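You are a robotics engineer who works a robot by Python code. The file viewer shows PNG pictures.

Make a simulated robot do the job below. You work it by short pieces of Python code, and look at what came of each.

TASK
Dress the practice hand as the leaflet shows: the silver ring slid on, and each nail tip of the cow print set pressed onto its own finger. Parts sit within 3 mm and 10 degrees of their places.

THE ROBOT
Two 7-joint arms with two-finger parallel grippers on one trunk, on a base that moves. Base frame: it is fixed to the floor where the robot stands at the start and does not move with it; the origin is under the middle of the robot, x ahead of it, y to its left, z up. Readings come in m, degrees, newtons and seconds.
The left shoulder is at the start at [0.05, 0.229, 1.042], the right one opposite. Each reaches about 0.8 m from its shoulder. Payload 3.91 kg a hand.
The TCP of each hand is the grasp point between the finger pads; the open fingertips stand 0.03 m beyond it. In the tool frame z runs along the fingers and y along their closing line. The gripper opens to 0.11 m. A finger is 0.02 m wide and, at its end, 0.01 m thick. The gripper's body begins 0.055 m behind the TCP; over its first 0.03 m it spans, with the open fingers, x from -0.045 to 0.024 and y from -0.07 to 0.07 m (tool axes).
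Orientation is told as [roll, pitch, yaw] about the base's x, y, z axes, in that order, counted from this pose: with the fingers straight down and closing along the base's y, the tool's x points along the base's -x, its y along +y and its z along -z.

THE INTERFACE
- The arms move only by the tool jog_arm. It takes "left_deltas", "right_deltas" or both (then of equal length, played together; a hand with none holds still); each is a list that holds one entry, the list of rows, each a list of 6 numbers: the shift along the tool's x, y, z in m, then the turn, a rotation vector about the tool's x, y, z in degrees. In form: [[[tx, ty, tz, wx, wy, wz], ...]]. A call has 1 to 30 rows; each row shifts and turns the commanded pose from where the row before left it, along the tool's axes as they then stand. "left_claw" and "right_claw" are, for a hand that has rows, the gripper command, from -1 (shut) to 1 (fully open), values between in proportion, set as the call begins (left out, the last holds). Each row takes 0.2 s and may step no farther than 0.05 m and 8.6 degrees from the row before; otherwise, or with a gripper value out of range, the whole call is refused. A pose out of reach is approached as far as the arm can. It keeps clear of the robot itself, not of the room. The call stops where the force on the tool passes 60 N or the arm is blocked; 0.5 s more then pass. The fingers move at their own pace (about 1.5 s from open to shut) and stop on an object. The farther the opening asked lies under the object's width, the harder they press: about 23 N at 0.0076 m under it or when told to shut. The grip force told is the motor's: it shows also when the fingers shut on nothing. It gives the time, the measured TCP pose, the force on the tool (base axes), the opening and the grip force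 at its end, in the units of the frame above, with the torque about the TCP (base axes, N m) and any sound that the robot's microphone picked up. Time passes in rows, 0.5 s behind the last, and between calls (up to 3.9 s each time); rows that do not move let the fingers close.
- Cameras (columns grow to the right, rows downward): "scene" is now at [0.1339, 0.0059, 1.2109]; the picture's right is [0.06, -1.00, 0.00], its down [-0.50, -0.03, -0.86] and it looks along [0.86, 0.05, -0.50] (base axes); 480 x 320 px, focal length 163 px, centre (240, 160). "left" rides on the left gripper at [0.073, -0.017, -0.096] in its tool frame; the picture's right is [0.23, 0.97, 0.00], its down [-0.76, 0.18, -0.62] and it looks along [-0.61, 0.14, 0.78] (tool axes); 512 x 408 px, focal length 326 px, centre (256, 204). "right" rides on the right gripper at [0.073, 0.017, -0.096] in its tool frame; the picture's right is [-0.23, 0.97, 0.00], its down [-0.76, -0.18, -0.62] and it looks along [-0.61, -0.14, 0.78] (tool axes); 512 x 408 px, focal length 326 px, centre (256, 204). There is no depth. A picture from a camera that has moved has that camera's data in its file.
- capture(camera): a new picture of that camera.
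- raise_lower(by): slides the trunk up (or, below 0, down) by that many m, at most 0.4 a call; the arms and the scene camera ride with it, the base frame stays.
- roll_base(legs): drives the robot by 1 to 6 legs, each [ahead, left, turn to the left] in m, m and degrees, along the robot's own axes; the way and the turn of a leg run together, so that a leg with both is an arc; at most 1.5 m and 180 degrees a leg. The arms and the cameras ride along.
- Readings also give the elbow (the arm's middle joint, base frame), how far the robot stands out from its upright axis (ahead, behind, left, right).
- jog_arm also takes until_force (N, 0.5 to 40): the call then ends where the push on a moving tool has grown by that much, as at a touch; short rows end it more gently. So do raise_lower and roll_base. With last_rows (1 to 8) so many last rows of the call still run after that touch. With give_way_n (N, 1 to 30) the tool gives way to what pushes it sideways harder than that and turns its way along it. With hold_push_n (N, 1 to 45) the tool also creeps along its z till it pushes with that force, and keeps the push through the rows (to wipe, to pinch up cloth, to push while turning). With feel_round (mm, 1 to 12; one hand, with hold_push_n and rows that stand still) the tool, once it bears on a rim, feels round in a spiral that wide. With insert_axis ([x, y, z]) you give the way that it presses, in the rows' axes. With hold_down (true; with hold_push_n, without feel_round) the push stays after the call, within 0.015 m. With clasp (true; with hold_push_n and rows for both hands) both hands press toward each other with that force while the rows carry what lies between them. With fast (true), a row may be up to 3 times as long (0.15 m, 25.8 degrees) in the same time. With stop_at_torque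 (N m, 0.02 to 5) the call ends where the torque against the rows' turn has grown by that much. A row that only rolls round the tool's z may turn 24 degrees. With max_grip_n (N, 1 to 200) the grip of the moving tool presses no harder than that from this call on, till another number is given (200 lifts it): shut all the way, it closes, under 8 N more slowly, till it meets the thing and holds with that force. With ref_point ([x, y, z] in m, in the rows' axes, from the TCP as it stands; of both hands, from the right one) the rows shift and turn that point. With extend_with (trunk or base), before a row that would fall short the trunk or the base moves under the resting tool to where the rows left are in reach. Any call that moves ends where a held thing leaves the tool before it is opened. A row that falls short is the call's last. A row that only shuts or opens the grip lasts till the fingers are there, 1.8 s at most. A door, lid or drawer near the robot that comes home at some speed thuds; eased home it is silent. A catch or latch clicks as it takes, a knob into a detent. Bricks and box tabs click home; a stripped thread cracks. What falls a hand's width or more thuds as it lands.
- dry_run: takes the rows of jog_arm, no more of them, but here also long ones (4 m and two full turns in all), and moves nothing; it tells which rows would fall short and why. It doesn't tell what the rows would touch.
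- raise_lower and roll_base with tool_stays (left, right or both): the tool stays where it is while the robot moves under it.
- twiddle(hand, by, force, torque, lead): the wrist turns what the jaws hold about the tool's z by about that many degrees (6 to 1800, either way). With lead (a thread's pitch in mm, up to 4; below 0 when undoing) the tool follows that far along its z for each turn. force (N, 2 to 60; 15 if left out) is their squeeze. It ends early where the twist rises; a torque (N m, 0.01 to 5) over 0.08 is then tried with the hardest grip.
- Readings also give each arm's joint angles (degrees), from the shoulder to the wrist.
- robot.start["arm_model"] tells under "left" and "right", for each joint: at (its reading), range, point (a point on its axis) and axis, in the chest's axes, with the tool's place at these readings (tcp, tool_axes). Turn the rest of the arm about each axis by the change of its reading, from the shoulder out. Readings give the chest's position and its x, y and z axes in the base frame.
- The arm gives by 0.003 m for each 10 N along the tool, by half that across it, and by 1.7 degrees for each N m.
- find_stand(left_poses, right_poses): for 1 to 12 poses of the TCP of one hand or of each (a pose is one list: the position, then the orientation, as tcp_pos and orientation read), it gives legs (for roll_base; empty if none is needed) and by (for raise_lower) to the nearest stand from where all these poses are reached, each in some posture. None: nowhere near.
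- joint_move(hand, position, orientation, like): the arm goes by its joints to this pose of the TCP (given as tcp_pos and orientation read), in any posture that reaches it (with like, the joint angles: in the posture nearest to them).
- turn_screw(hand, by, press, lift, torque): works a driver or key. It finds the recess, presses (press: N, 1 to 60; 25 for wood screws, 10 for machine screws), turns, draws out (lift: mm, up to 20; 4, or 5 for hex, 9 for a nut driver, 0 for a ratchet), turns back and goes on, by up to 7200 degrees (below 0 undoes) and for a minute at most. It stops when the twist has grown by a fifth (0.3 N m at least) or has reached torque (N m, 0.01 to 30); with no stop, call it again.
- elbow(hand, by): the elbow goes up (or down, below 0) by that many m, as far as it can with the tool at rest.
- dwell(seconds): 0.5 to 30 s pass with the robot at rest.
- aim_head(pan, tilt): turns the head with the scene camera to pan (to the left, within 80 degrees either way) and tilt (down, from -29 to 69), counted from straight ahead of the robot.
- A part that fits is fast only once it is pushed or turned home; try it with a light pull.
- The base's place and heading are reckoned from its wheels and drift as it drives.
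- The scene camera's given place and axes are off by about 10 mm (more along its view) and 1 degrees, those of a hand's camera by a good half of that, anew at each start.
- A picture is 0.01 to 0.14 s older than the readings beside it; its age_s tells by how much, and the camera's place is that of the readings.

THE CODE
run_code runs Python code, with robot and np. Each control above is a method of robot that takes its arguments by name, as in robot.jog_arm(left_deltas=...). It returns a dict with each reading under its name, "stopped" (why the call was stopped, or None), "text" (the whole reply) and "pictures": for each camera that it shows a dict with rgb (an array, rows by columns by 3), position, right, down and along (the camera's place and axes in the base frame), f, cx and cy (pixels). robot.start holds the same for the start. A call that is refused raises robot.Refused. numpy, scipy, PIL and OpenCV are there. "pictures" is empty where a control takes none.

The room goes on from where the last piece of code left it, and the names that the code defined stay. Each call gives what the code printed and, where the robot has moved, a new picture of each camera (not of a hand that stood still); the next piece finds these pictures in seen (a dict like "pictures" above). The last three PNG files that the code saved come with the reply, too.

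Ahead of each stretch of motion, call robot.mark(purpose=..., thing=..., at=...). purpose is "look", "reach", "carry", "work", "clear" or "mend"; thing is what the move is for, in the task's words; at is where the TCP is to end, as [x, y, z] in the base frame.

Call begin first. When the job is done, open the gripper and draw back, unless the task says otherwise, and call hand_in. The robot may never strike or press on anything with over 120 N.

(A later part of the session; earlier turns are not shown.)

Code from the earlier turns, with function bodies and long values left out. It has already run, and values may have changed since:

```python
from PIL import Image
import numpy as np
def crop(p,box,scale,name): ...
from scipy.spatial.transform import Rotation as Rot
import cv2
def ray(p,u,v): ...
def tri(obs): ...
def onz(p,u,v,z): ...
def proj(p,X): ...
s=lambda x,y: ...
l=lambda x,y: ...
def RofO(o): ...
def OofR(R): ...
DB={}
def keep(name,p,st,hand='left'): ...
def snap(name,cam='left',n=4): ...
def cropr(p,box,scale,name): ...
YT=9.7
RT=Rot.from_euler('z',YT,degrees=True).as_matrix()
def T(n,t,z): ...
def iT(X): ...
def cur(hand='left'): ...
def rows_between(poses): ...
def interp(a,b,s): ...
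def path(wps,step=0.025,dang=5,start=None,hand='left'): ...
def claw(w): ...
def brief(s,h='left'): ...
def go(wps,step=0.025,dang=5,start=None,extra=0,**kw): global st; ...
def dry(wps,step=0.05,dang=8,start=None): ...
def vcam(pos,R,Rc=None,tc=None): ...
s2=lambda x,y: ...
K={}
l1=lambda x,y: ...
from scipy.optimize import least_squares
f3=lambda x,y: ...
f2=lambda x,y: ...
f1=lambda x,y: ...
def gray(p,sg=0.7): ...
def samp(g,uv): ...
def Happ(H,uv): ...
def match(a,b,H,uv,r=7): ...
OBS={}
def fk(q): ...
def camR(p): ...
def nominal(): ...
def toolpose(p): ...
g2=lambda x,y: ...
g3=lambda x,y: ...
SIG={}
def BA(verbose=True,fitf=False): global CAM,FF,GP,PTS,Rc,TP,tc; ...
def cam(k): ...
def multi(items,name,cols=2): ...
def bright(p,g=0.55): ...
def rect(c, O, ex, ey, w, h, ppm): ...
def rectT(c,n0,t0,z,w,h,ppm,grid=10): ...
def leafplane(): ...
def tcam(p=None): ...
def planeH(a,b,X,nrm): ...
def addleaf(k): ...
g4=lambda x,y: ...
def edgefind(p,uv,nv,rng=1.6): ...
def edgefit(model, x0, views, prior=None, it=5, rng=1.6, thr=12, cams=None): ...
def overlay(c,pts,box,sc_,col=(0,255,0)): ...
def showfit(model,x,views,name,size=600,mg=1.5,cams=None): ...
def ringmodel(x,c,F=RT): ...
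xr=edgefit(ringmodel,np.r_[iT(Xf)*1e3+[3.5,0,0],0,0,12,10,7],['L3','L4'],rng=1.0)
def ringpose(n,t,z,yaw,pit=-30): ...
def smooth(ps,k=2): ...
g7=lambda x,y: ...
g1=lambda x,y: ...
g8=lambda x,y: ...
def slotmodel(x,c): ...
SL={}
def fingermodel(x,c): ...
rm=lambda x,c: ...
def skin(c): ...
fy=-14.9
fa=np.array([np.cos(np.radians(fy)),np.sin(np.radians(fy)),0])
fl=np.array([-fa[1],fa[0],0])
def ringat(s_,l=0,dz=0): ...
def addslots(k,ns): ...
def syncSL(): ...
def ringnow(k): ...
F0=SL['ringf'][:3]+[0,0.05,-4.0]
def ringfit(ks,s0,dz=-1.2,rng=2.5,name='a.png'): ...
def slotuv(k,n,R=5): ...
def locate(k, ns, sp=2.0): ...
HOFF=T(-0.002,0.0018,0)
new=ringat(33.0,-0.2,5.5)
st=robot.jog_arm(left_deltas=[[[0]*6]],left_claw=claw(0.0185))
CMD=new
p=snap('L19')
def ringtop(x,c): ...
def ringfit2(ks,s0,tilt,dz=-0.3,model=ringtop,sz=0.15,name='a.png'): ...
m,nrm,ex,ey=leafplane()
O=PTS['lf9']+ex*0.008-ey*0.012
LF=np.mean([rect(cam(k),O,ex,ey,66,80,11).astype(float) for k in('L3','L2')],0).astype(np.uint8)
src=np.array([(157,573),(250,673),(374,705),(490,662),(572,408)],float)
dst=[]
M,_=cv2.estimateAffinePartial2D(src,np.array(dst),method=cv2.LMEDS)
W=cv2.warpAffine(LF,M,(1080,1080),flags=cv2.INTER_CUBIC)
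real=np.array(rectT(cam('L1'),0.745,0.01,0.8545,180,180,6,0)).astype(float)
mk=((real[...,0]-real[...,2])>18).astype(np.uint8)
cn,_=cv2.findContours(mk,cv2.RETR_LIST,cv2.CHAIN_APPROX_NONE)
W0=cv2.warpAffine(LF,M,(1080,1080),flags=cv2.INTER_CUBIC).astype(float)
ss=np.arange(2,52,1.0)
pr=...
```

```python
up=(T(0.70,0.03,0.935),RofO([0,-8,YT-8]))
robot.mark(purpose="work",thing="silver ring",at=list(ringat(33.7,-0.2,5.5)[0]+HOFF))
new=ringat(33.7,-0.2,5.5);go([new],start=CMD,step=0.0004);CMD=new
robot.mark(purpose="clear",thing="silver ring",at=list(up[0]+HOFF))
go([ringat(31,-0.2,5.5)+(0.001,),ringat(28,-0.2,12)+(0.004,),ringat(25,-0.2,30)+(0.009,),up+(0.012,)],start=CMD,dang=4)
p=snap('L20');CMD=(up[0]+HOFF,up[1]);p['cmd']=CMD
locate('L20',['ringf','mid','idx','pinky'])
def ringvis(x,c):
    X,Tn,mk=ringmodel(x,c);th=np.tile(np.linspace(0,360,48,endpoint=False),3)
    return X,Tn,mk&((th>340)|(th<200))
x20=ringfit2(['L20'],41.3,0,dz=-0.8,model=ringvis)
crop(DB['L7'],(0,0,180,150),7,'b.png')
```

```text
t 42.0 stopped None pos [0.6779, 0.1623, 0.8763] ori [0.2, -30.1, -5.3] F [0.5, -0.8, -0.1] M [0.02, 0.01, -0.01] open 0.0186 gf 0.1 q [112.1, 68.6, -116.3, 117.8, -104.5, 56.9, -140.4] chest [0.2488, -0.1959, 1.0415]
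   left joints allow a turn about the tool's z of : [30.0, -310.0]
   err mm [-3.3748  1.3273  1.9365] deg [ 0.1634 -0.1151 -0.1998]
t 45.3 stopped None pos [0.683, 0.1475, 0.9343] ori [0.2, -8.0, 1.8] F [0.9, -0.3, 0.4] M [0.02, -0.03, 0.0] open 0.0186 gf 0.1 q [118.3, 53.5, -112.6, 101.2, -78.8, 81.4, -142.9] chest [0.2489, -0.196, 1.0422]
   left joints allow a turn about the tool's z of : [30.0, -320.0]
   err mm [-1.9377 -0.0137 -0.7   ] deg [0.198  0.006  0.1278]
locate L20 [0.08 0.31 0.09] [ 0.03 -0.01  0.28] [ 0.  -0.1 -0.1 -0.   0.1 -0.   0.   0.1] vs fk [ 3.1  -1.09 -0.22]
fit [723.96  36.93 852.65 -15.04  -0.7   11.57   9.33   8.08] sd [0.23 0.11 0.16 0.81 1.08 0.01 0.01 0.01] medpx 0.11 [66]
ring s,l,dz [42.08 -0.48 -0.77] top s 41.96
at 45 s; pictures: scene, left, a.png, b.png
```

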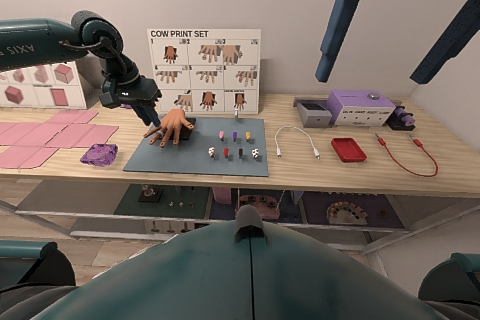

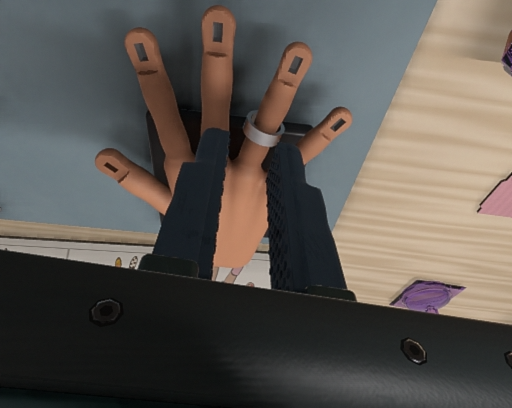

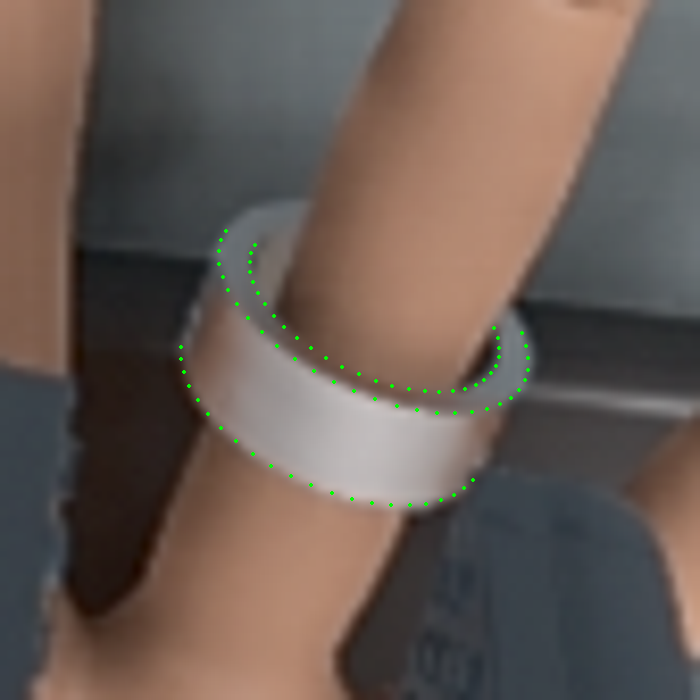

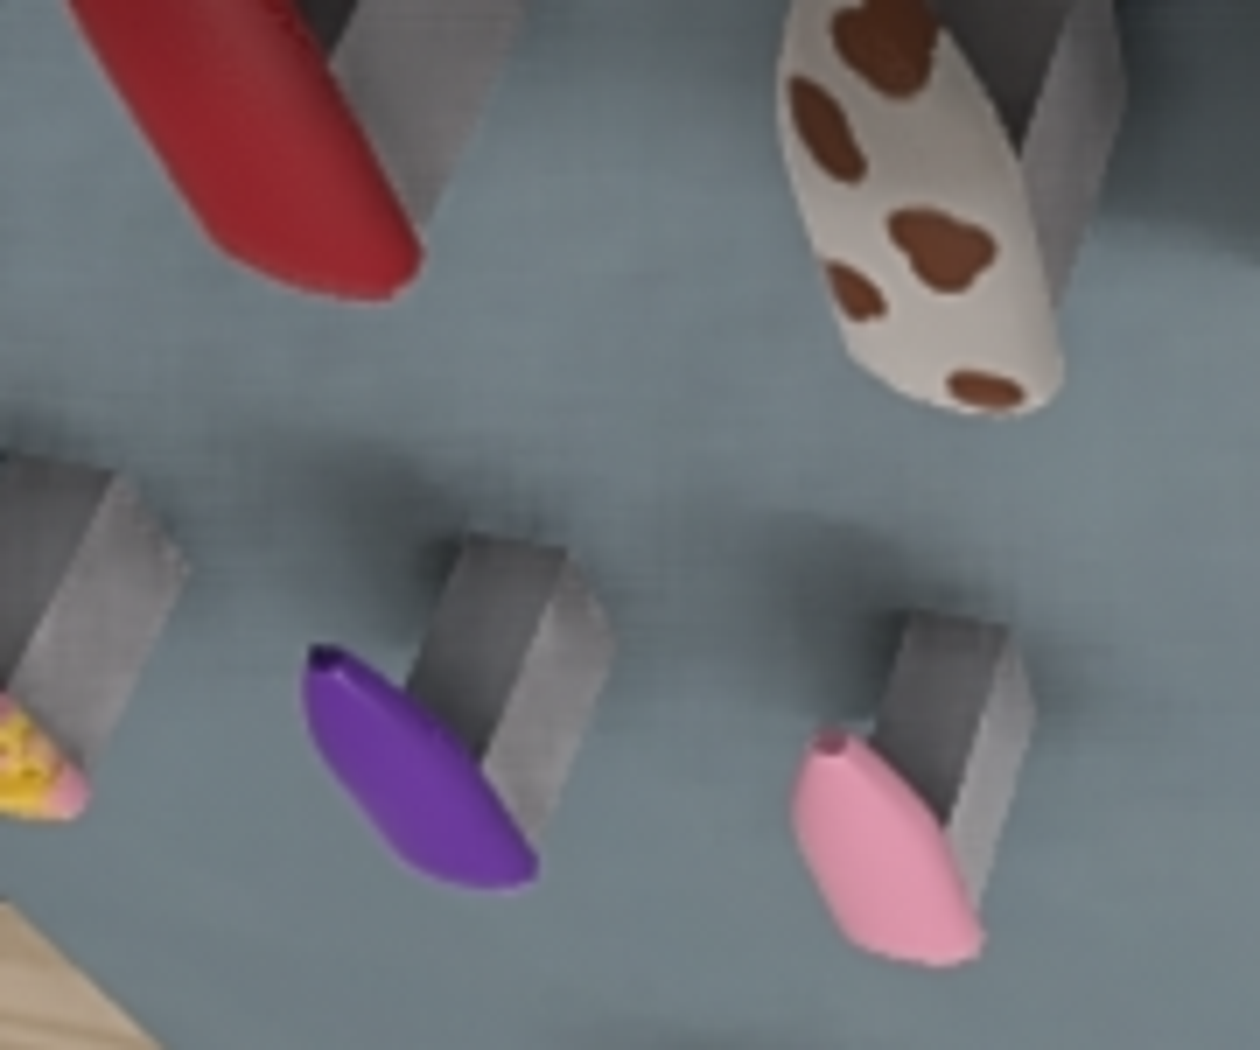

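```python
c1,c7=cam('L1'),cam('L7')
for n,a,b in [('purple pt',(580,297),(325,655)),('pink pt',(930,385),(832,742)),('gold post',(392,315),(120,472)),('purple post',(722,398),(567,550)),('pink post',(1040,480),(1010,625))]:
    X,e=tri([(c1,a[0]/8,a[1]/8),(c7,b[0]/7,b[1]/7)]);print(n,iT(X),e)
for n,a in dict(pink=(850,805),gold=(1010,810),spots=(790,905),red=(877,908),black=(964,910),cow=(1052,913)).items():
    K[n]=onz(DB['S1'],80+a[0]/6,a[1]/6,0.837);print(n,iT(K[n]))
CMD=(toolpose(DB['L20'])[0],RofO([0.12,-8.05,1.65]))
new=(T(0.625,-0.16,0.925),RofO([0,-3,YT-12]))
c=vcam(*new,Rc,tc);print({k:proj(c,K[k]).round().tolist() for k in ['pink','gold','spots','red','black','cow']})
dry([new,(T(0.66,-0.27,0.90),RofO([0,0,YT])),(T(0.67,-0.27,0.86),RofO([0,0,YT])),(T(0.76,-0.058,0.92),RofO([0,0,YT+47]))],start=CMD)
```

```text
purple pt [ 0.7211 -0.2056  0.8396] [0.0, 0.0]
pink pt [ 0.722  -0.1606  0.8399] [0.3, 0.3]
gold post [ 0.7391 -0.246   0.8086] [0.2, 0.2]
purple post [ 0.74   -0.201   0.8088] [0.1, 0.1]
pink post [ 0.7416 -0.1561  0.8082] [0.1, 0.1]
pink [ 0.7504 -0.1528  0.837 ]
gold [ 0.7498 -0.2407  0.837 ]
spots [ 0.6716 -0.1321  0.837 ]
red [ 0.6713 -0.1755  0.837 ]
black [ 0.6717 -0.2186  0.837 ]
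cow [ 0.6715 -0.262   0.837 ]
{'pink': [259.0, 246.0], 'gold': [151.0, 243.0], 'spots': [294.0, 167.0], 'red': [228.0, 165.0], 'black': [162.0, 163.0], 'cow': [96.0, 161.0]}
every row is in reach
at 45 s; pictures: scene
```

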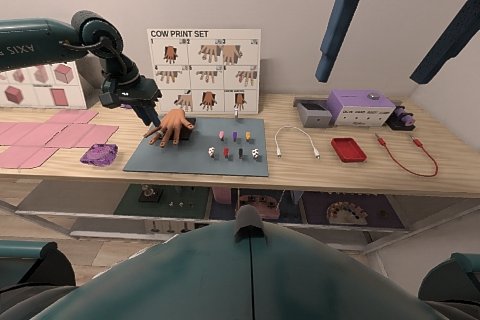

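```python
new=(T(0.675,-0.175,0.925),RofO([0,-1,YT-4]))
robot.mark(purpose="reach",thing="black cow print nail tip",at=list(new[0]))
go([new],start=CMD,step=0.025,left_claw=claw(0.034));CMD=new
p=snap('L21');p['cmd']=CMD
crop(p,(50,20,380,220),4.6,'a.png')
```

```text
t 47.5 stopped None pos [0.6937, -0.0585, 0.9266] ori [-0.1, -0.8, 5.8] F [-0.1, 0.1, 0.0] M [0.0, -0.02, 0.03] open 0.0338 gf 0.1 q [113.9, 22.2, -107.8, 93.3, -69.0, 80.6, -117.4] chest [0.2488, -0.1959, 1.0422]
   left joints allow a turn about the tool's z of : [50.0, -310.0]
   err mm [-1.1355  0.2678  1.6   ] deg [-0.1195  0.189   0.0984]
at 47 s; pictures: scene, left, a.png
```

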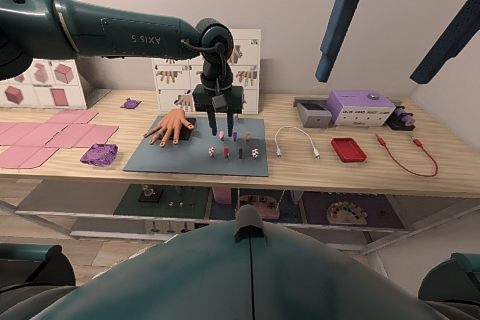

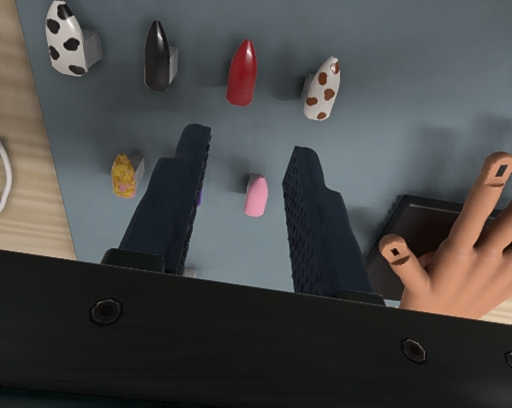

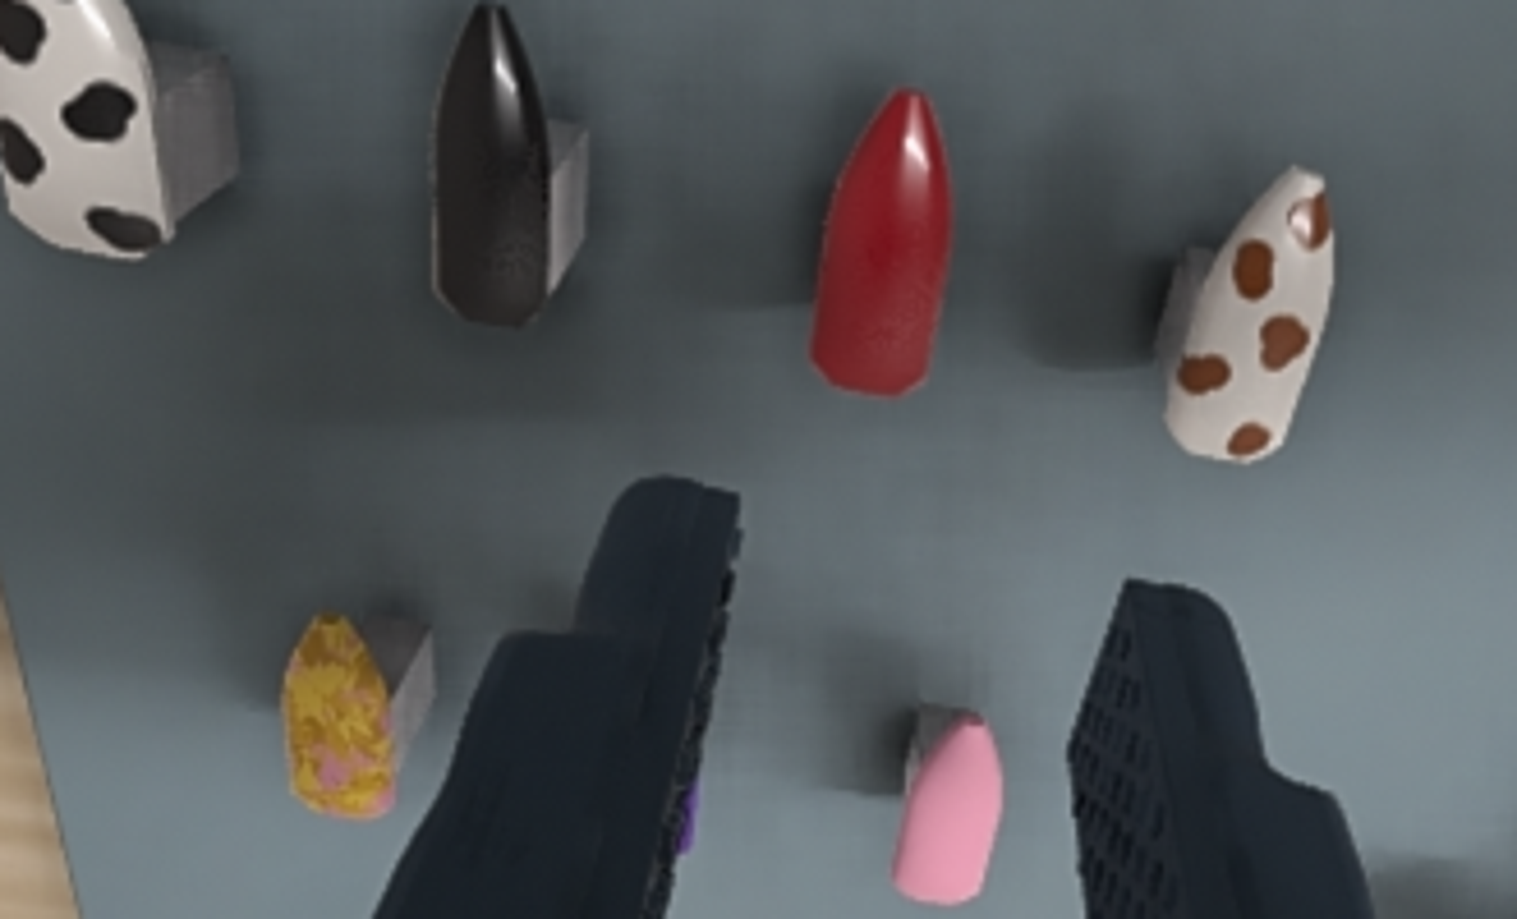

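```python
c=cam('L21')
print(iT(onz(c,68,73,0.842)),iT(onz(c,72,44,0.842)),iT(onz(c,156,21,0.84)),iT(onz(c,158,90,0.843)))
X=iT(onz(c,67,50,0.841))
new=(T(X[0],X[1],0.892),RofO([0,0,YT-1]));print(iT(new[0]))
robot.mark(purpose="reach",thing="black cow print nail tip",at=list(new[0]))
go([new],start=CMD,step=0.02);CMD=new
p=snap('L22');p['cmd']=CMD
crop(p,(180,30,500,260),4.6,'a.png')
multi([(DB['L21'],(30,0,120,90),9),(DB['L22'],(205,45,295,135),9)],'b.png')
```

```text
[ 0.6733 -0.2727  0.842 ] [ 0.6582 -0.2679  0.842 ] [ 0.6414 -0.2266  0.84  ] [ 0.6742 -0.2257  0.843 ]
[ 0.6619 -0.2714  0.892 ]
t 49.0 stopped None pos [0.6975, -0.1566, 0.8927] ori [0.0, -0.2, 8.7] F [-0.2, 0.6, 0.2] M [0.02, -0.01, 0.0] open 0.0338 gf 0.2 q [109.7, 6.1, -107.6, 84.1, -68.5, 77.5, -107.8] chest [0.2488, -0.1961, 1.0416]
   left joints allow a turn about the tool's z of : [60.0, -310.0]
   err mm [-0.6245 -0.5703  0.7   ] deg [ 0.0303 -0.1977  0.    ]
at 49 s; pictures: scene, left, a.png, b.png
```

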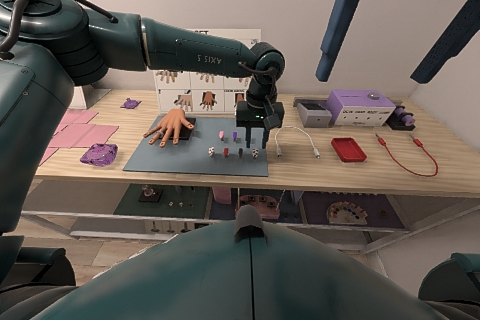

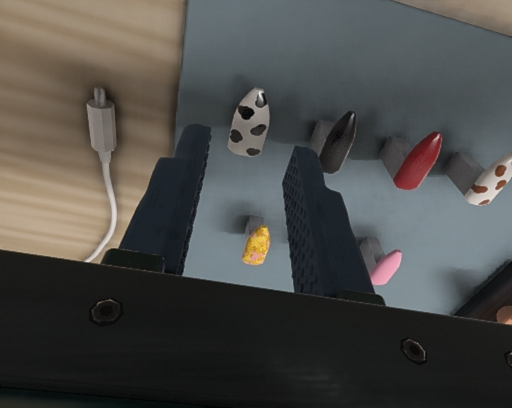

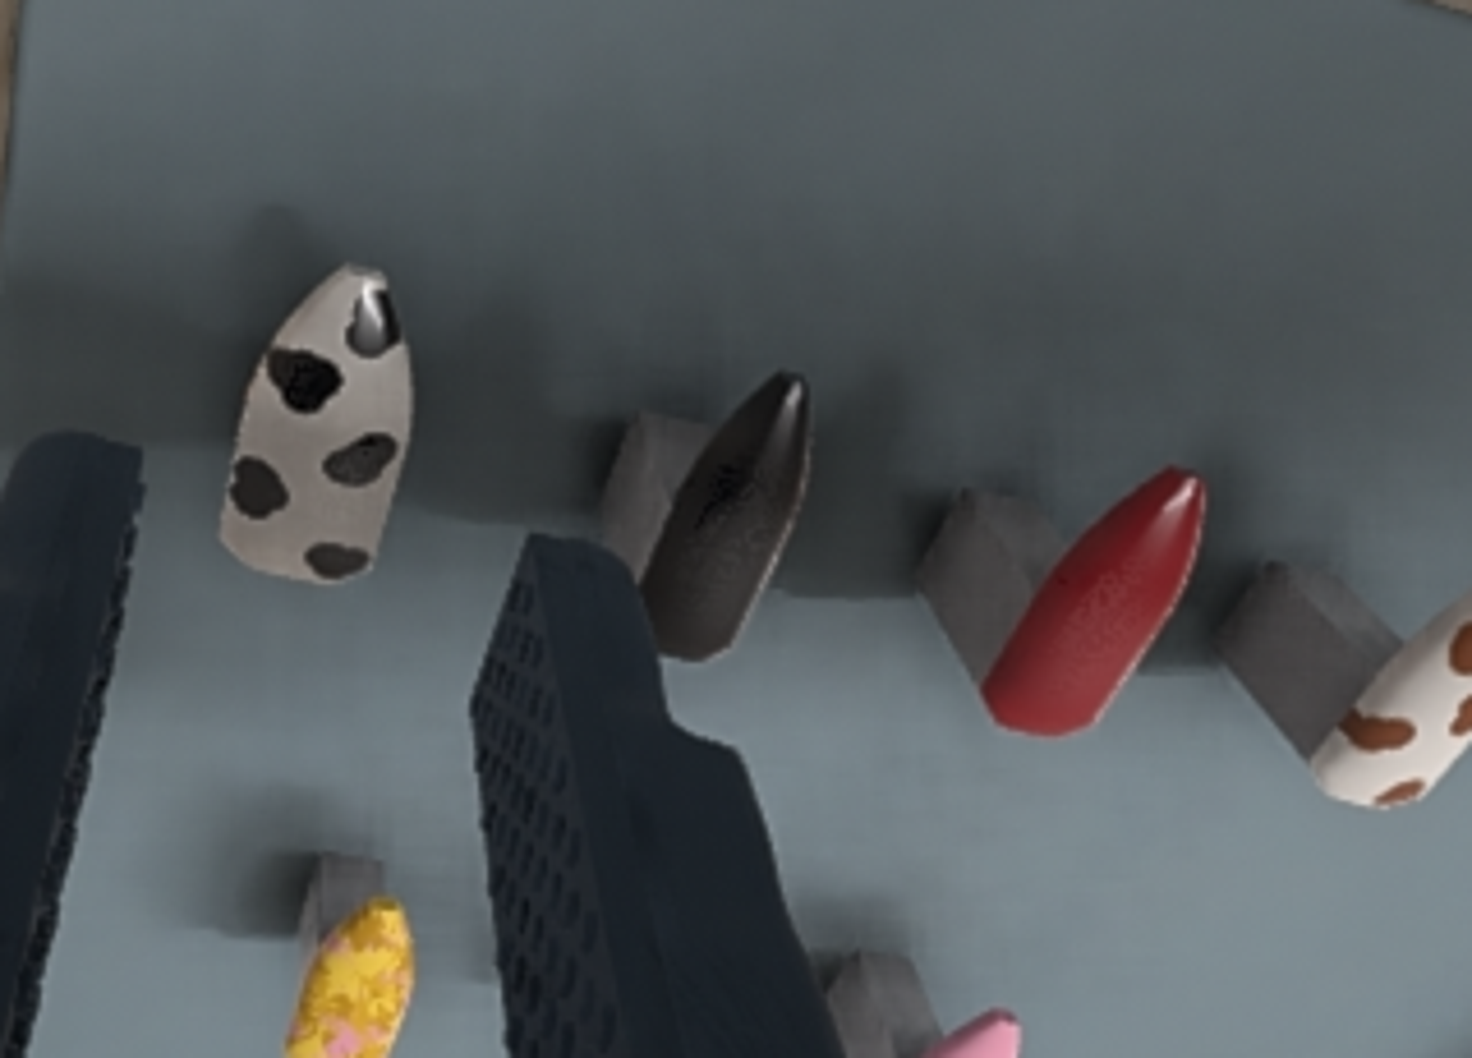

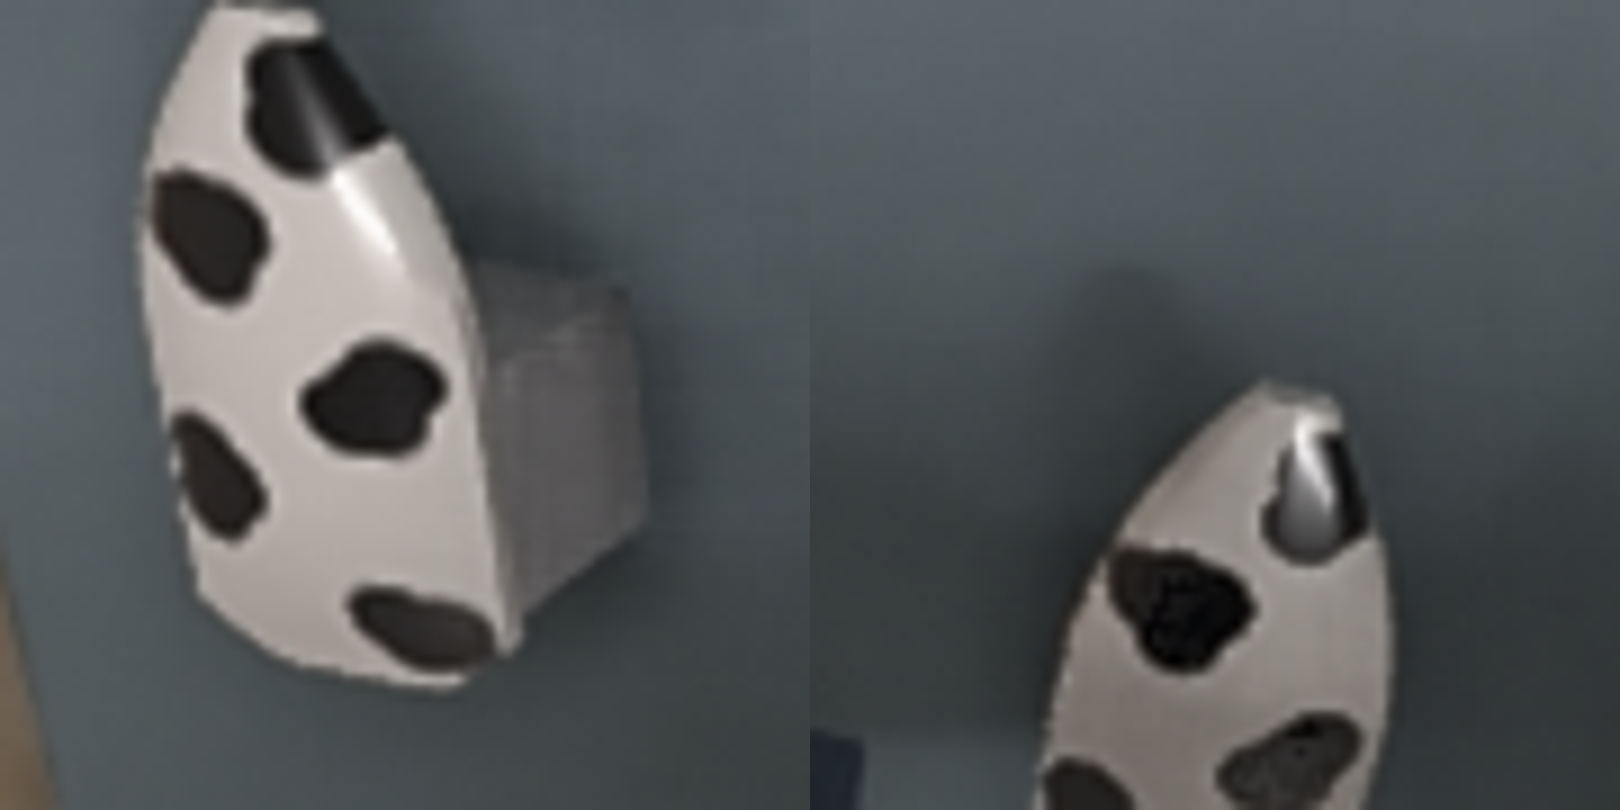

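```python
h21=lambda x,y:np.array([50+x/4.6,20+y/4.6]);h22=lambda x,y:np.array([180+x/4.6,30+y/4.6]);h21b=lambda x,y:np.array([30+x/9,y/9]);h7=lambda x,y:np.array([x/7,y/7]);h1=lambda x,y:np.array([x/8,y/8])
N={'blackpt':dict(L21=h21(490,8),L22=h22(792,377)),'redpt':dict(L21=h21(908,92),L22=h22(1184,470)),
'goldpt':dict(L21=h21(330,620),L22=h22(385,903),L1=h1(205,200)),'pinkpt':dict(L21=h21(972,720),L22=h22(1005,1018),L7=h7(832,742),L1=h1(930,385)),
'cowpt':dict(L21=h21b(266,6),L22=h22(367,270)),
'goldFL':dict(L21=h21(432,628),L22=h22(383,862),L7=h7(120,472),L1=h1(392,315)),'pinkFR':dict(L21=h21(918,705),L22=h22(860,950),L7=h7(908,610)),'pinkFL':dict(L7=h7(1010,625),L1=h1(1040,480)),
'spotsFR':dict(L21=h21(1187,248),L22=h22(1272,562)),'spotsRR':dict(L21=h21(1157,345),L22=h22(1215,640)),
'cowA':dict(L21=h21b(210,235),L22=h22(305,381)),'cowB':dict(L21=h21b(375,400),L22=h22(360,459)),'cowC':dict(L21=h21b(220,480),L22=h22(258,487)),'cowD':dict(L21=h21b(422,630),L22=h22(338,562)),
'cowRR':dict(L21=h21b(194,592),L22=h22(219,540)),
'spA':dict(L21=h21(1253,268),L7=h7(826,128)),'spB':dict(L21=h21(1283,342),L7=h7(941,248)),'spC':dict(L21=h21(1203,373),L7=h7(853,293),L22=h22(1375,731)),'spD':dict(L21=h21(1248,439),L7=h7(985,390),L1=h1(1127,28),L22=h22(1400,793))}
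OBS.update(N)
for n in N:
    if n[-1] in 'ABCD':SIG[n]=0.25
BA(False)
for n in N:print(n,(iT(PTS[n])*1e3).round(1),[float(np.abs(proj(cam(v),PTS[n])-uv).max().round(1)) for v,uv in N[n].items()])
for k in ['L21','L22']:print(k,iT(TP[k][0])*1e3,iT(TP[k][0]-DB[k]['cmd'][0])*1e3,iT(TP[k][0]-fk(DB[k]['q'])[0])*1e3)
zm=np.mean([PTS[n][2] for n in ['goldFL','pinkFR','pinkFL','spotsFR']]);print(zm)
for n,k,uv in [('cowFL','L21',h21b(628,290)),('cowRL','L21',h21b(650,520)),('blackFL','L21',h21(587,128)),('blackRL','L21',h21(586,230)),('blackFR','L22',h22(645,412)),('blackRR','L22',h22(600,505)),('redFR','L22',h22(965,488)),('redRR','L22',h22(915,575)),('goldFR','L22',h22(318,852))]:print(n,(iT(onz(cam(k),*uv,zm))*1e3).round(1))
ims=[np.array(rectT(cam(k),0.658,-0.2715,0.8405,40,50,18,5)) for k in('L21','L22')]
Image.fromarray(np.hstack(ims)).save('a.png')
multi([(DB['L8'],(0,100,60,170),11),(DB['L7'],(30,70,160,145),8)],'b.png',cols=1)
```

```text
mount [ 0.02  0.24 -0.12 -2.89  3.88  2.71 -0.  ] sd [0.08 0.11 0.07 0.57 0.24 0.88 0.01] rms px 0.137 cost 52.7
blackpt [ 641.1 -226.7  839.7] [0.3, 0.2]
redpt [ 641.9 -181.9  839.5] [0.3, 0.3]
goldpt [ 720.  -250.6  840. ] [0.4, 0.2, 0.4]
pinkpt [ 722.4 -160.7  839.7] [0.3, 0.6, 0.3, 0.3]
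cowpt [ 639.5 -271.3  840. ] [0.1, 0.1]
goldFL [ 739.5 -246.   808.5] [0.3, 0.1, 0.2, 0.2]
pinkFR [ 740.4 -166.2  809.6] [0.6, 0.4, 0.4]
pinkFL [ 741.9 -156.2  807.9] [0.1, 0.2]
spotsFR [ 662.1 -141.5  808.4] [0.2, 0.2]
spotsRR [ 675.2 -142.2  808.9] [0.5, 0.5]
cowA [ 650.5 -275.2  842.9] [0.1, 0.1]
cowB [ 657.6 -268.   842.9] [0.1, 0.1]
cowC [ 663.5 -277.7  842.1] [0.2, 0.2]
cowD [ 670.  -267.7  842.7] [0.0, 0.0]
cowRR [ 670.3 -280.7  842.2] [0.2, 0.2]
spA [ 653.4 -140.1  842.3] [0.1, 0.1]
spB [ 660.8 -134.4  843. ] [0.2, 0.1]
spC [ 666.8 -142.3  841.5] [0.4, 0.8, 0.3]
spD [ 673.7 -134.7  842.2] [0.2, 0.2, 0.1, 0.4]
L21 [ 674.3255 -175.0381  926.0148] [-0.6745 -0.0381  1.0148] [ 0.3319  0.1132 -0.5385]
L22 [ 660.9321 -271.5471  892.7732] [-0.9223 -0.1215  0.7732] [ 0.2754  0.3181 -1.0022]
0.8086068364497008
cowFL [ 658.8 -267.1  808.6]
cowRL [ 673.1 -267.5  808.6]
blackFL [ 659.9 -222.3  808.6]
blackRL [ 672.9 -222.2  808.6]
blackFR [ 659.9 -230.8  808.6]
blackRR [ 673.3 -232.2  808.6]
redFR [ 660.9 -186.8  808.6]
redRR [ 674.2 -187.4  808.6]
goldFR [ 739.5 -256.3  808.6]
at 49 s; pictures: a.png, b.png
```

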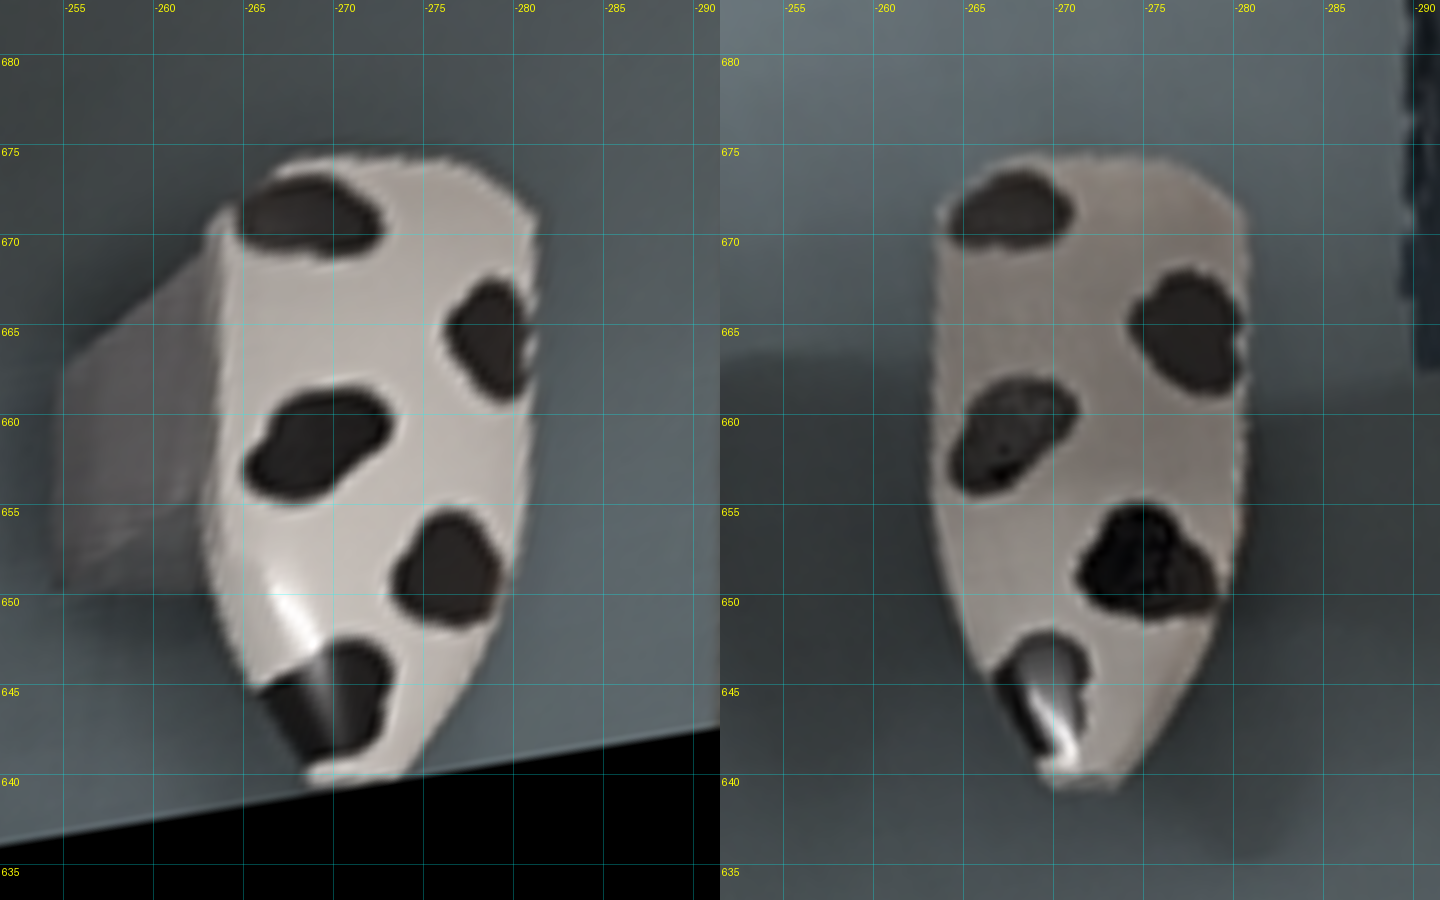

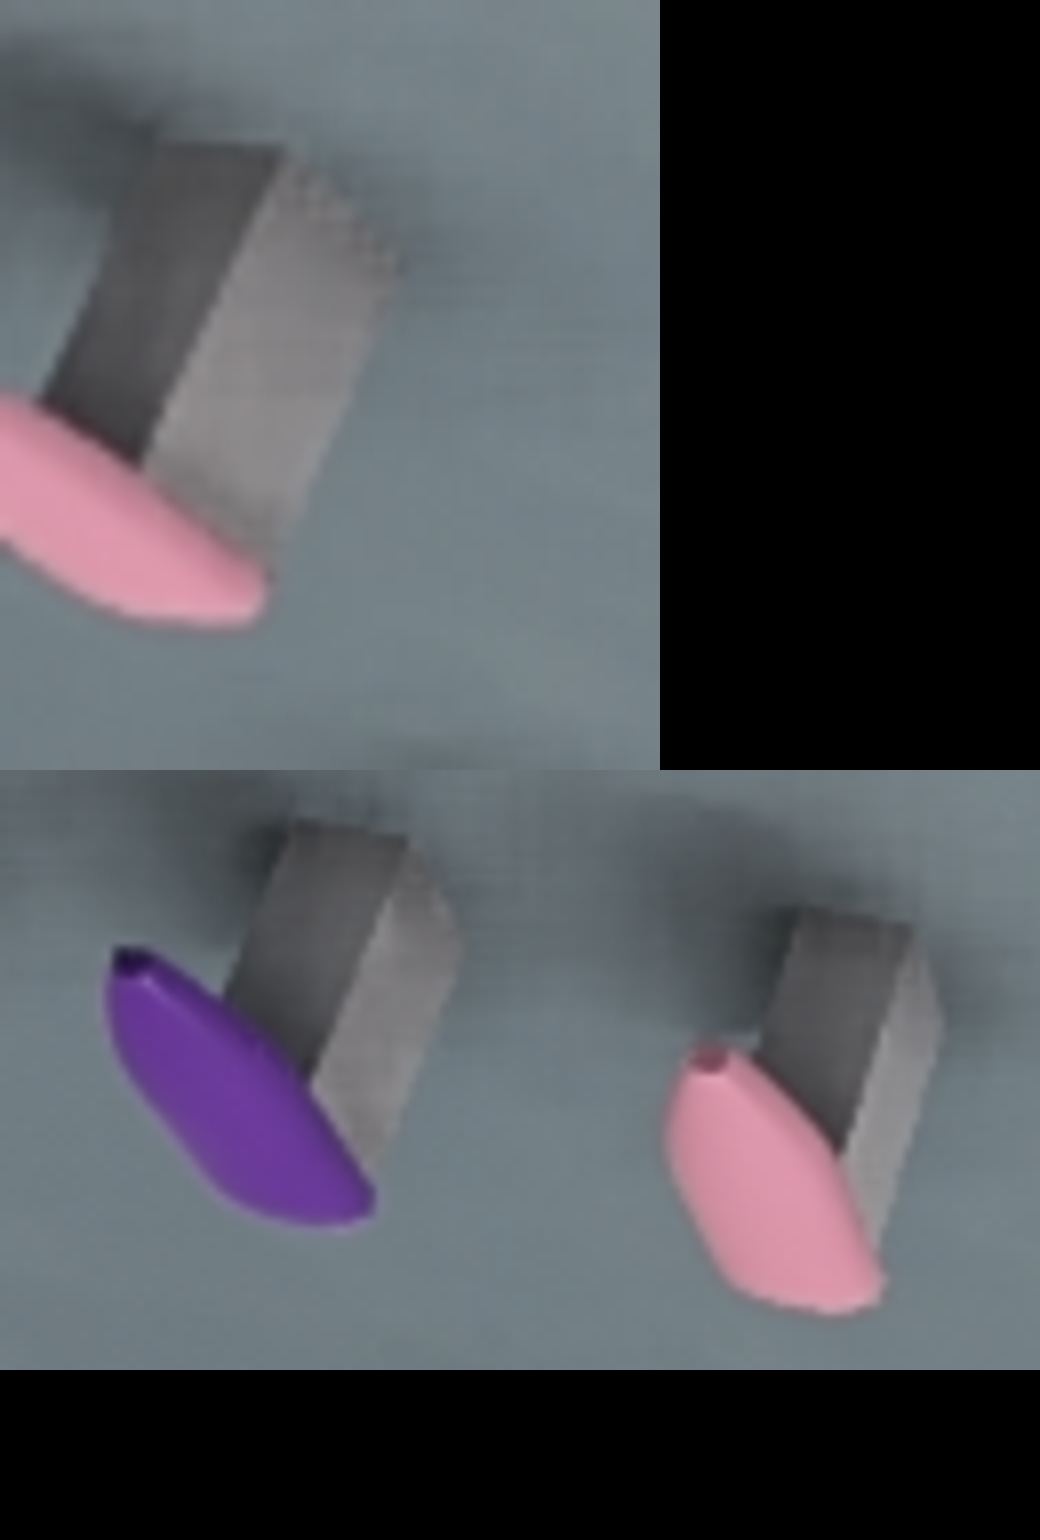

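```python
SH=np.array([7.0,26.4,2.0,4.9,9.0,0.23,2.0,2.8,0.62,2.3]) # rear, front, wall, top, taper start, tip ratio, exponent, tip top, rear ratio, chamfer len
def nailpts(W,sh):
    rear,front,h1,h2,u0,tr,ex_,ht,rr,cl=sh
    f=np.linspace(0,1,12)
    us=np.r_[rear,rear-cl,-u0-(front-u0)*f];ws=W/2*np.r_[rr,1,1-(1-tr)*f**ex_];hs=np.r_[h2,h2,h2-(h2-ht)*f**2]
    a=np.linspace(-1,1,11);P=[]
    for u,w,h in zip(us,ws,hs):
        hw=h1*h/h2
        P.append(np.c_[np.full(13,u),np.r_[-w,a*w,w],np.r_[0,hw+(h-hw)*(1-a**2),0]])
    return np.vstack(P)
from scipy.spatial import ConvexHull
def nailX(pose,W,sh,F=RT):
    A=F@Rot.from_euler('xyz',pose[3:6],degrees=True).as_matrix();return (nailpts(W,sh)@A.T+F@pose[:3])/1e3
def hullsamples(c,X,n=70):
    uv=proj(c,X);v=ConvexHull(uv).vertices;v2=np.roll(v,-1);Ln=np.linalg.norm(uv[v2]-uv[v],axis=1);cs=np.r_[0,np.cumsum(Ln)]
    s_=(np.arange(n)+.5)/n*cs[-1];i=np.searchsorted(cs,s_)-1;f=(s_-cs[i])/Ln[i];tv=(uv[v2[i]]-uv[v[i]])/Ln[i][:,None]
    return v[i],v2[i],f[:,None],tv[:,::-1]*[1,-1]
def hullfit(items,x0,prior,it=6,rng=1.3,thr=12,mu=None):
    # items: list of (cam, fn(x)->points)
    x=np.array(x0,float);mu=x.copy() if mu is None else mu
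    for k in range(it):
        D=[]
        for c,fn in items:
            X=fn(x);a,b,f,nv=hullsamples(c,X);uv=proj(c,X[a]*(1-f)+X[b]*f);e,w=edgefind(c,uv,nv,rng*(2 if k<2 else 1))
            D.append((a,b,f,nv,e,(w>thr)&(uv.min(1)>2)&(uv[:,0]<510)))
        def res(y):
            r=[]
            for (c,fn),(a,b,f,nv,e,mk) in zip(items,D):
                X=fn(y);r.append((((proj(c,X[a]*(1-f)+X[b]*f)-e)*nv).sum(1)/0.4)[mk])
            r=np.concatenate(r);r=np.sign(r)*np.sqrt(np.log1p(r*r))
            return np.r_[r,(y-mu)/prior]
        o=least_squares(res,x,max_nfev=15);x=o.x
    return x,np.sqrt(np.diag(np.linalg.pinv(o.jac.T@o.jac))),np.median(np.abs(o.fun))*.4
def showhull(items,x,name,size=380,cols=4,mg=1.4):
    ims=[]
    for c,fn in items:
        X=fn(x);a,b,f,nv=hullsamples(c,X);Y=X[a]*(1-f)+X[b]*f;uv=proj(c,Y);m=((uv.max(0)+uv.min(0))/2).astype(int);h=int(np.ptp(uv,axis=0).max()*mg/2)+1
        ims.append(overlay(c,Y,(m[0]-h,m[1]-h,m[0]+h,m[1]+h),size/(2*h)))
    cols=min(cols,len(ims));M=Image.new('RGB',(size*cols,size*((len(ims)+cols-1)//cols)))
    for i,im in enumerate(ims):M.paste(im,(size*(i%cols),size*(i//cols)))
    M.save(name)
NL={'cow':([665.9,-272.1],17.5,['L21','L22']),'black':([666.9,-227.1],12,['L21','L22']),'spots':([668.9,-137.1],14.5,['L21','L22','L7']),'gold':([746.4,-251.3],14,['L21','L22','L1']),'pink':([748.4,-161.3],13.5,['L21','L22','L7','L1']),'red':([667.9,-182.1],13.5,['L21','L22','L7'])}
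names=list(NL);x0=np.r_[SH,838.6,np.concatenate([[*NL[n][0],-1.3,NL[n][1]] for n in names])]
prior=np.r_[0.01,1,1,1,3,.1,.5,1,.2,1,1,[1.5,1.5,1.5,2]*6]
def mk_(i): return lambda x:nailX(np.r_[x[11+4*i:13+4*i],x[10],0,0,x[13+4*i]],x[14+4*i],x[:10])
items=[(cam(v),mk_(i)) for i,n in enumerate(names) for v in NL[n][2]]
import time;t0=time.time()
x,sd,md=hullfit(items,x0,prior,it=5,rng=1.0);print(time.time()-t0,md);print(x[:11].round(2),sd[:11].round(2))
SH=x[:10].copy();NP={};NW={}
for i,n in enumerate(names):
    NP[n]=np.r_[x[11+4*i:13+4*i],x[10],0,0,x[13+4*i]];NW[n]=x[14+4*i];print(n,NP[n].round(2),round(NW[n],2))
showhull(items,x,'a.png',size=260,cols=6)
```

```text
12.87392783164978 0.17978711291357236
[  7.    26.68   2.35   2.75  11.24   0.21   1.86   3.56   0.56   2.93 838.44] [0.01 0.1  0.07 0.13 0.5  0.01 0.09 0.32 0.02 0.1  0.04]
cow [ 666.89 -272.19  838.44    0.      0.     -1.02] 17.17
black [ 667.82 -227.2   838.44    0.      0.     -1.28] 11.83
spots [ 670.07 -137.19  838.44    0.      0.     -1.34] 14.9
gold [ 747.32 -250.95  838.44    0.      0.     -0.97] 14.29
pink [ 749.47 -161.1   838.44    0.      0.     -1.61] 13.95
red [ 668.85 -182.24  838.44    0.      0.     -1.8 ] 14.04
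at 49 s; pictures: a.png
```

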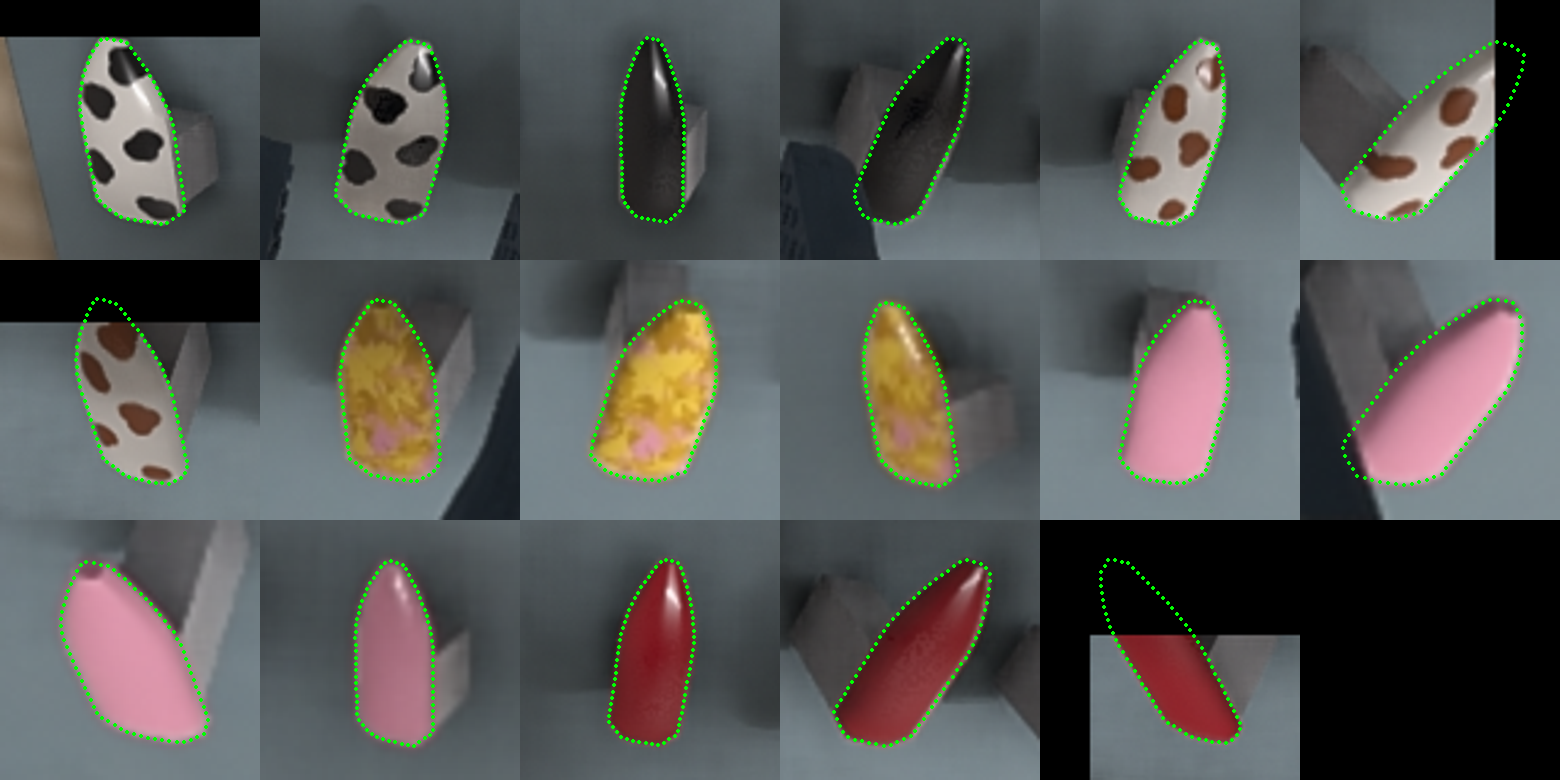

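```python
SH[0]+=1;SH[1]-=1;SH[4]-=1
for n in NP:NP[n][0]-=1
print(GP)
GZ=0.0277;GX=-0.0022   # the tab's root in the tool frame when gripped
def nailtool(pose,g=None,dz=0):
    R=RofO([0,0,YT+pose[5]]);return (T(*pose[:3])/1e3+[0,0,dz]-R@(np.array([GX,0,GZ]) if g is None else g),R)
NP['cow'][5]=-1.2
CMD=(TP['L22'][0]+T(0.0002,0,0),CMD[1])
new=nailtool(NP['cow'])
robot.mark(purpose="reach",thing="black cow print nail tip",at=list(new[0]))
go([new],start=CMD,step=0.007);CMD=new
FT=RofO([0,0,0]).T  # nail pose in a tool-fixed frame with x ahead, y left, z up
def inhand(k,n,x0,prior=(2,2,2,.3,.3,2),name='a.png',rng=1.3):
    it=[(tcam(DB[k]),lambda x:nailX(x,NW[n],SH,FT))]
    x,sd,md=hullfit(it,x0,np.array(prior,float),rng=rng);print('in hand',k,x.round(2),'sd',sd.round(2),round(md,2))
    if name:showhull([(tcam(bright(DB[k],.7)),it[0][1])],x,name,size=800,mg=1.7)
    return x
def rel(k,pose):
    P,R=TP[k] if k in TP else toolpose(DB[k]);A=FT.T@R.T
    return np.r_[A@(T(*pose[:3])-P*1e3),Rot.from_matrix(A@RT@Rot.from_euler('xyz',pose[3:6],degrees=True).as_matrix()).as_euler('xyz',degrees=True)]
def track(k,ref,ns,r=6,thr=0.85):
    out=[]
    for n in ns:
        uv=proj(cam(k),PTS[n])
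        if ref in OBS[n] and 6<uv[0]<506 and 6<uv[1]<300:
            w,c=match(ref,k,planeH(ref,k,PTS[n],np.array([0,0,1.])),OBS[n][ref],r=r)
            if c>thr and np.linalg.norm(w-uv)<5:OBS[n][k]=w;out.append((n,(w-uv).round(1).tolist(),round(c,2)))
    print(out)
def resect(k):
    p=DB[k];P,R=toolpose(p);ob=[(PTS[n],o[k]) for n,o in OBS.items() if k in o and n in PTS]
    def res(x):
        c=vcam(P+x[:3]/1e3,Rot.from_rotvec(x[3:],degrees=True).as_matrix()@R,Rc,tc)
        return np.r_[np.concatenate([(proj(c,X)-uv)/0.3 for X,uv in ob]+[[]]),x[:3]/0.6,x[3:]/0.08]
    o=least_squares(res,np.zeros(6),loss='soft_l1');x=o.x
    TP[k]=(P+x[:3]/1e3,Rot.from_rotvec(x[3:],degrees=True).as_matrix()@R)
    print('resect',k,len(ob),iT(x[:3]).round(2),x[3:].round(2),'res',(o.fun[:-6]*.3).round(1),'vs fk',(iT(TP[k][0]-fk(p['q'])[0])*1e3).round(2),'vs cmd',(iT(TP[k][0]-p['cmd'][0])*1e3).round(2))
p=snap('L23');p['cmd']=CMD
track('L23','L22',N);resect('L23');print(rel('L23',NP['cow']))
xi=inhand('L23','cow',rel('L23',NP['cow']))
```

```text
{'tipF': array([-0.0093,  0.0009,  0.0286]), 'tipN': array([0.0097, 0.0009, 0.0287])}
t 50.2 stopped None pos [0.7009, -0.1558, 0.8682] ori [-0.1, -0.2, 8.7] F [0.3, 0.2, -0.3] M [-0.01, 0.0, -0.01] open 0.0338 gf 0.0 q [107.1, 5.7, -109.2, 83.9, -70.7, 75.1, -107.6] chest [0.2488, -0.1959, 1.0416]
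   left joints allow a turn about the tool's z of : [60.0, -300.0]
   err mm [0.8446 0.633  2.0628] deg [-0.069  -0.2127  0.1998]
[('blackpt', [0.6, 1.2], np.float64(0.97)), ('redpt', [1.4, 1.2], np.float64(0.97)), ('goldpt', [-0.3, 2.4], np.float64(0.98)), ('pinkpt', [0.3, 2.6], np.float64(0.99)), ('cowpt', [0.3, 1.7], np.float64(0.99)), ('goldFL', [-0.5, 1.8], np.float64(0.98)), ('pinkFR', [0.4, 1.5], np.float64(0.99)), ('spotsFR', [0.4, 2.1], np.float64(0.97)), ('cowA', [-0.5, 2.4], np.float64(0.98)), ('cowB', [0.4, 2.1], np.float64(0.94)), ('cowC', [-0.8, 1.5], np.float64(0.94)), ('cowD', [-0.7, 1.7], np.float64(0.96))]
resect L23 12 [-0.06  0.11 -1.44] [0.02 0.06 0.05] res [-0.   0.6 -0.2  0.8  0.  -0.2  0.2 -0.4 -0.5 -0.1  0.2 -0.1 -0.2  0.3  0.5 -0.4  0.1 -0.6 -0.7 -0.2  0.3  0.3  0.3  0.2] vs fk [ 0.42  0.28 -1.18] vs cmd [ 0.44  0.62 -0.01]
[  1.7026  -0.5976 -27.6914   0.0814   0.1465  -0.2751]
in hand L23 [  1.98  -0.36 -28.04   0.02   0.03   0.16] sd [0.18 0.08 0.33 0.3  0.29 0.34] 0.19
at 50 s; pictures: scene, left, a.png
```

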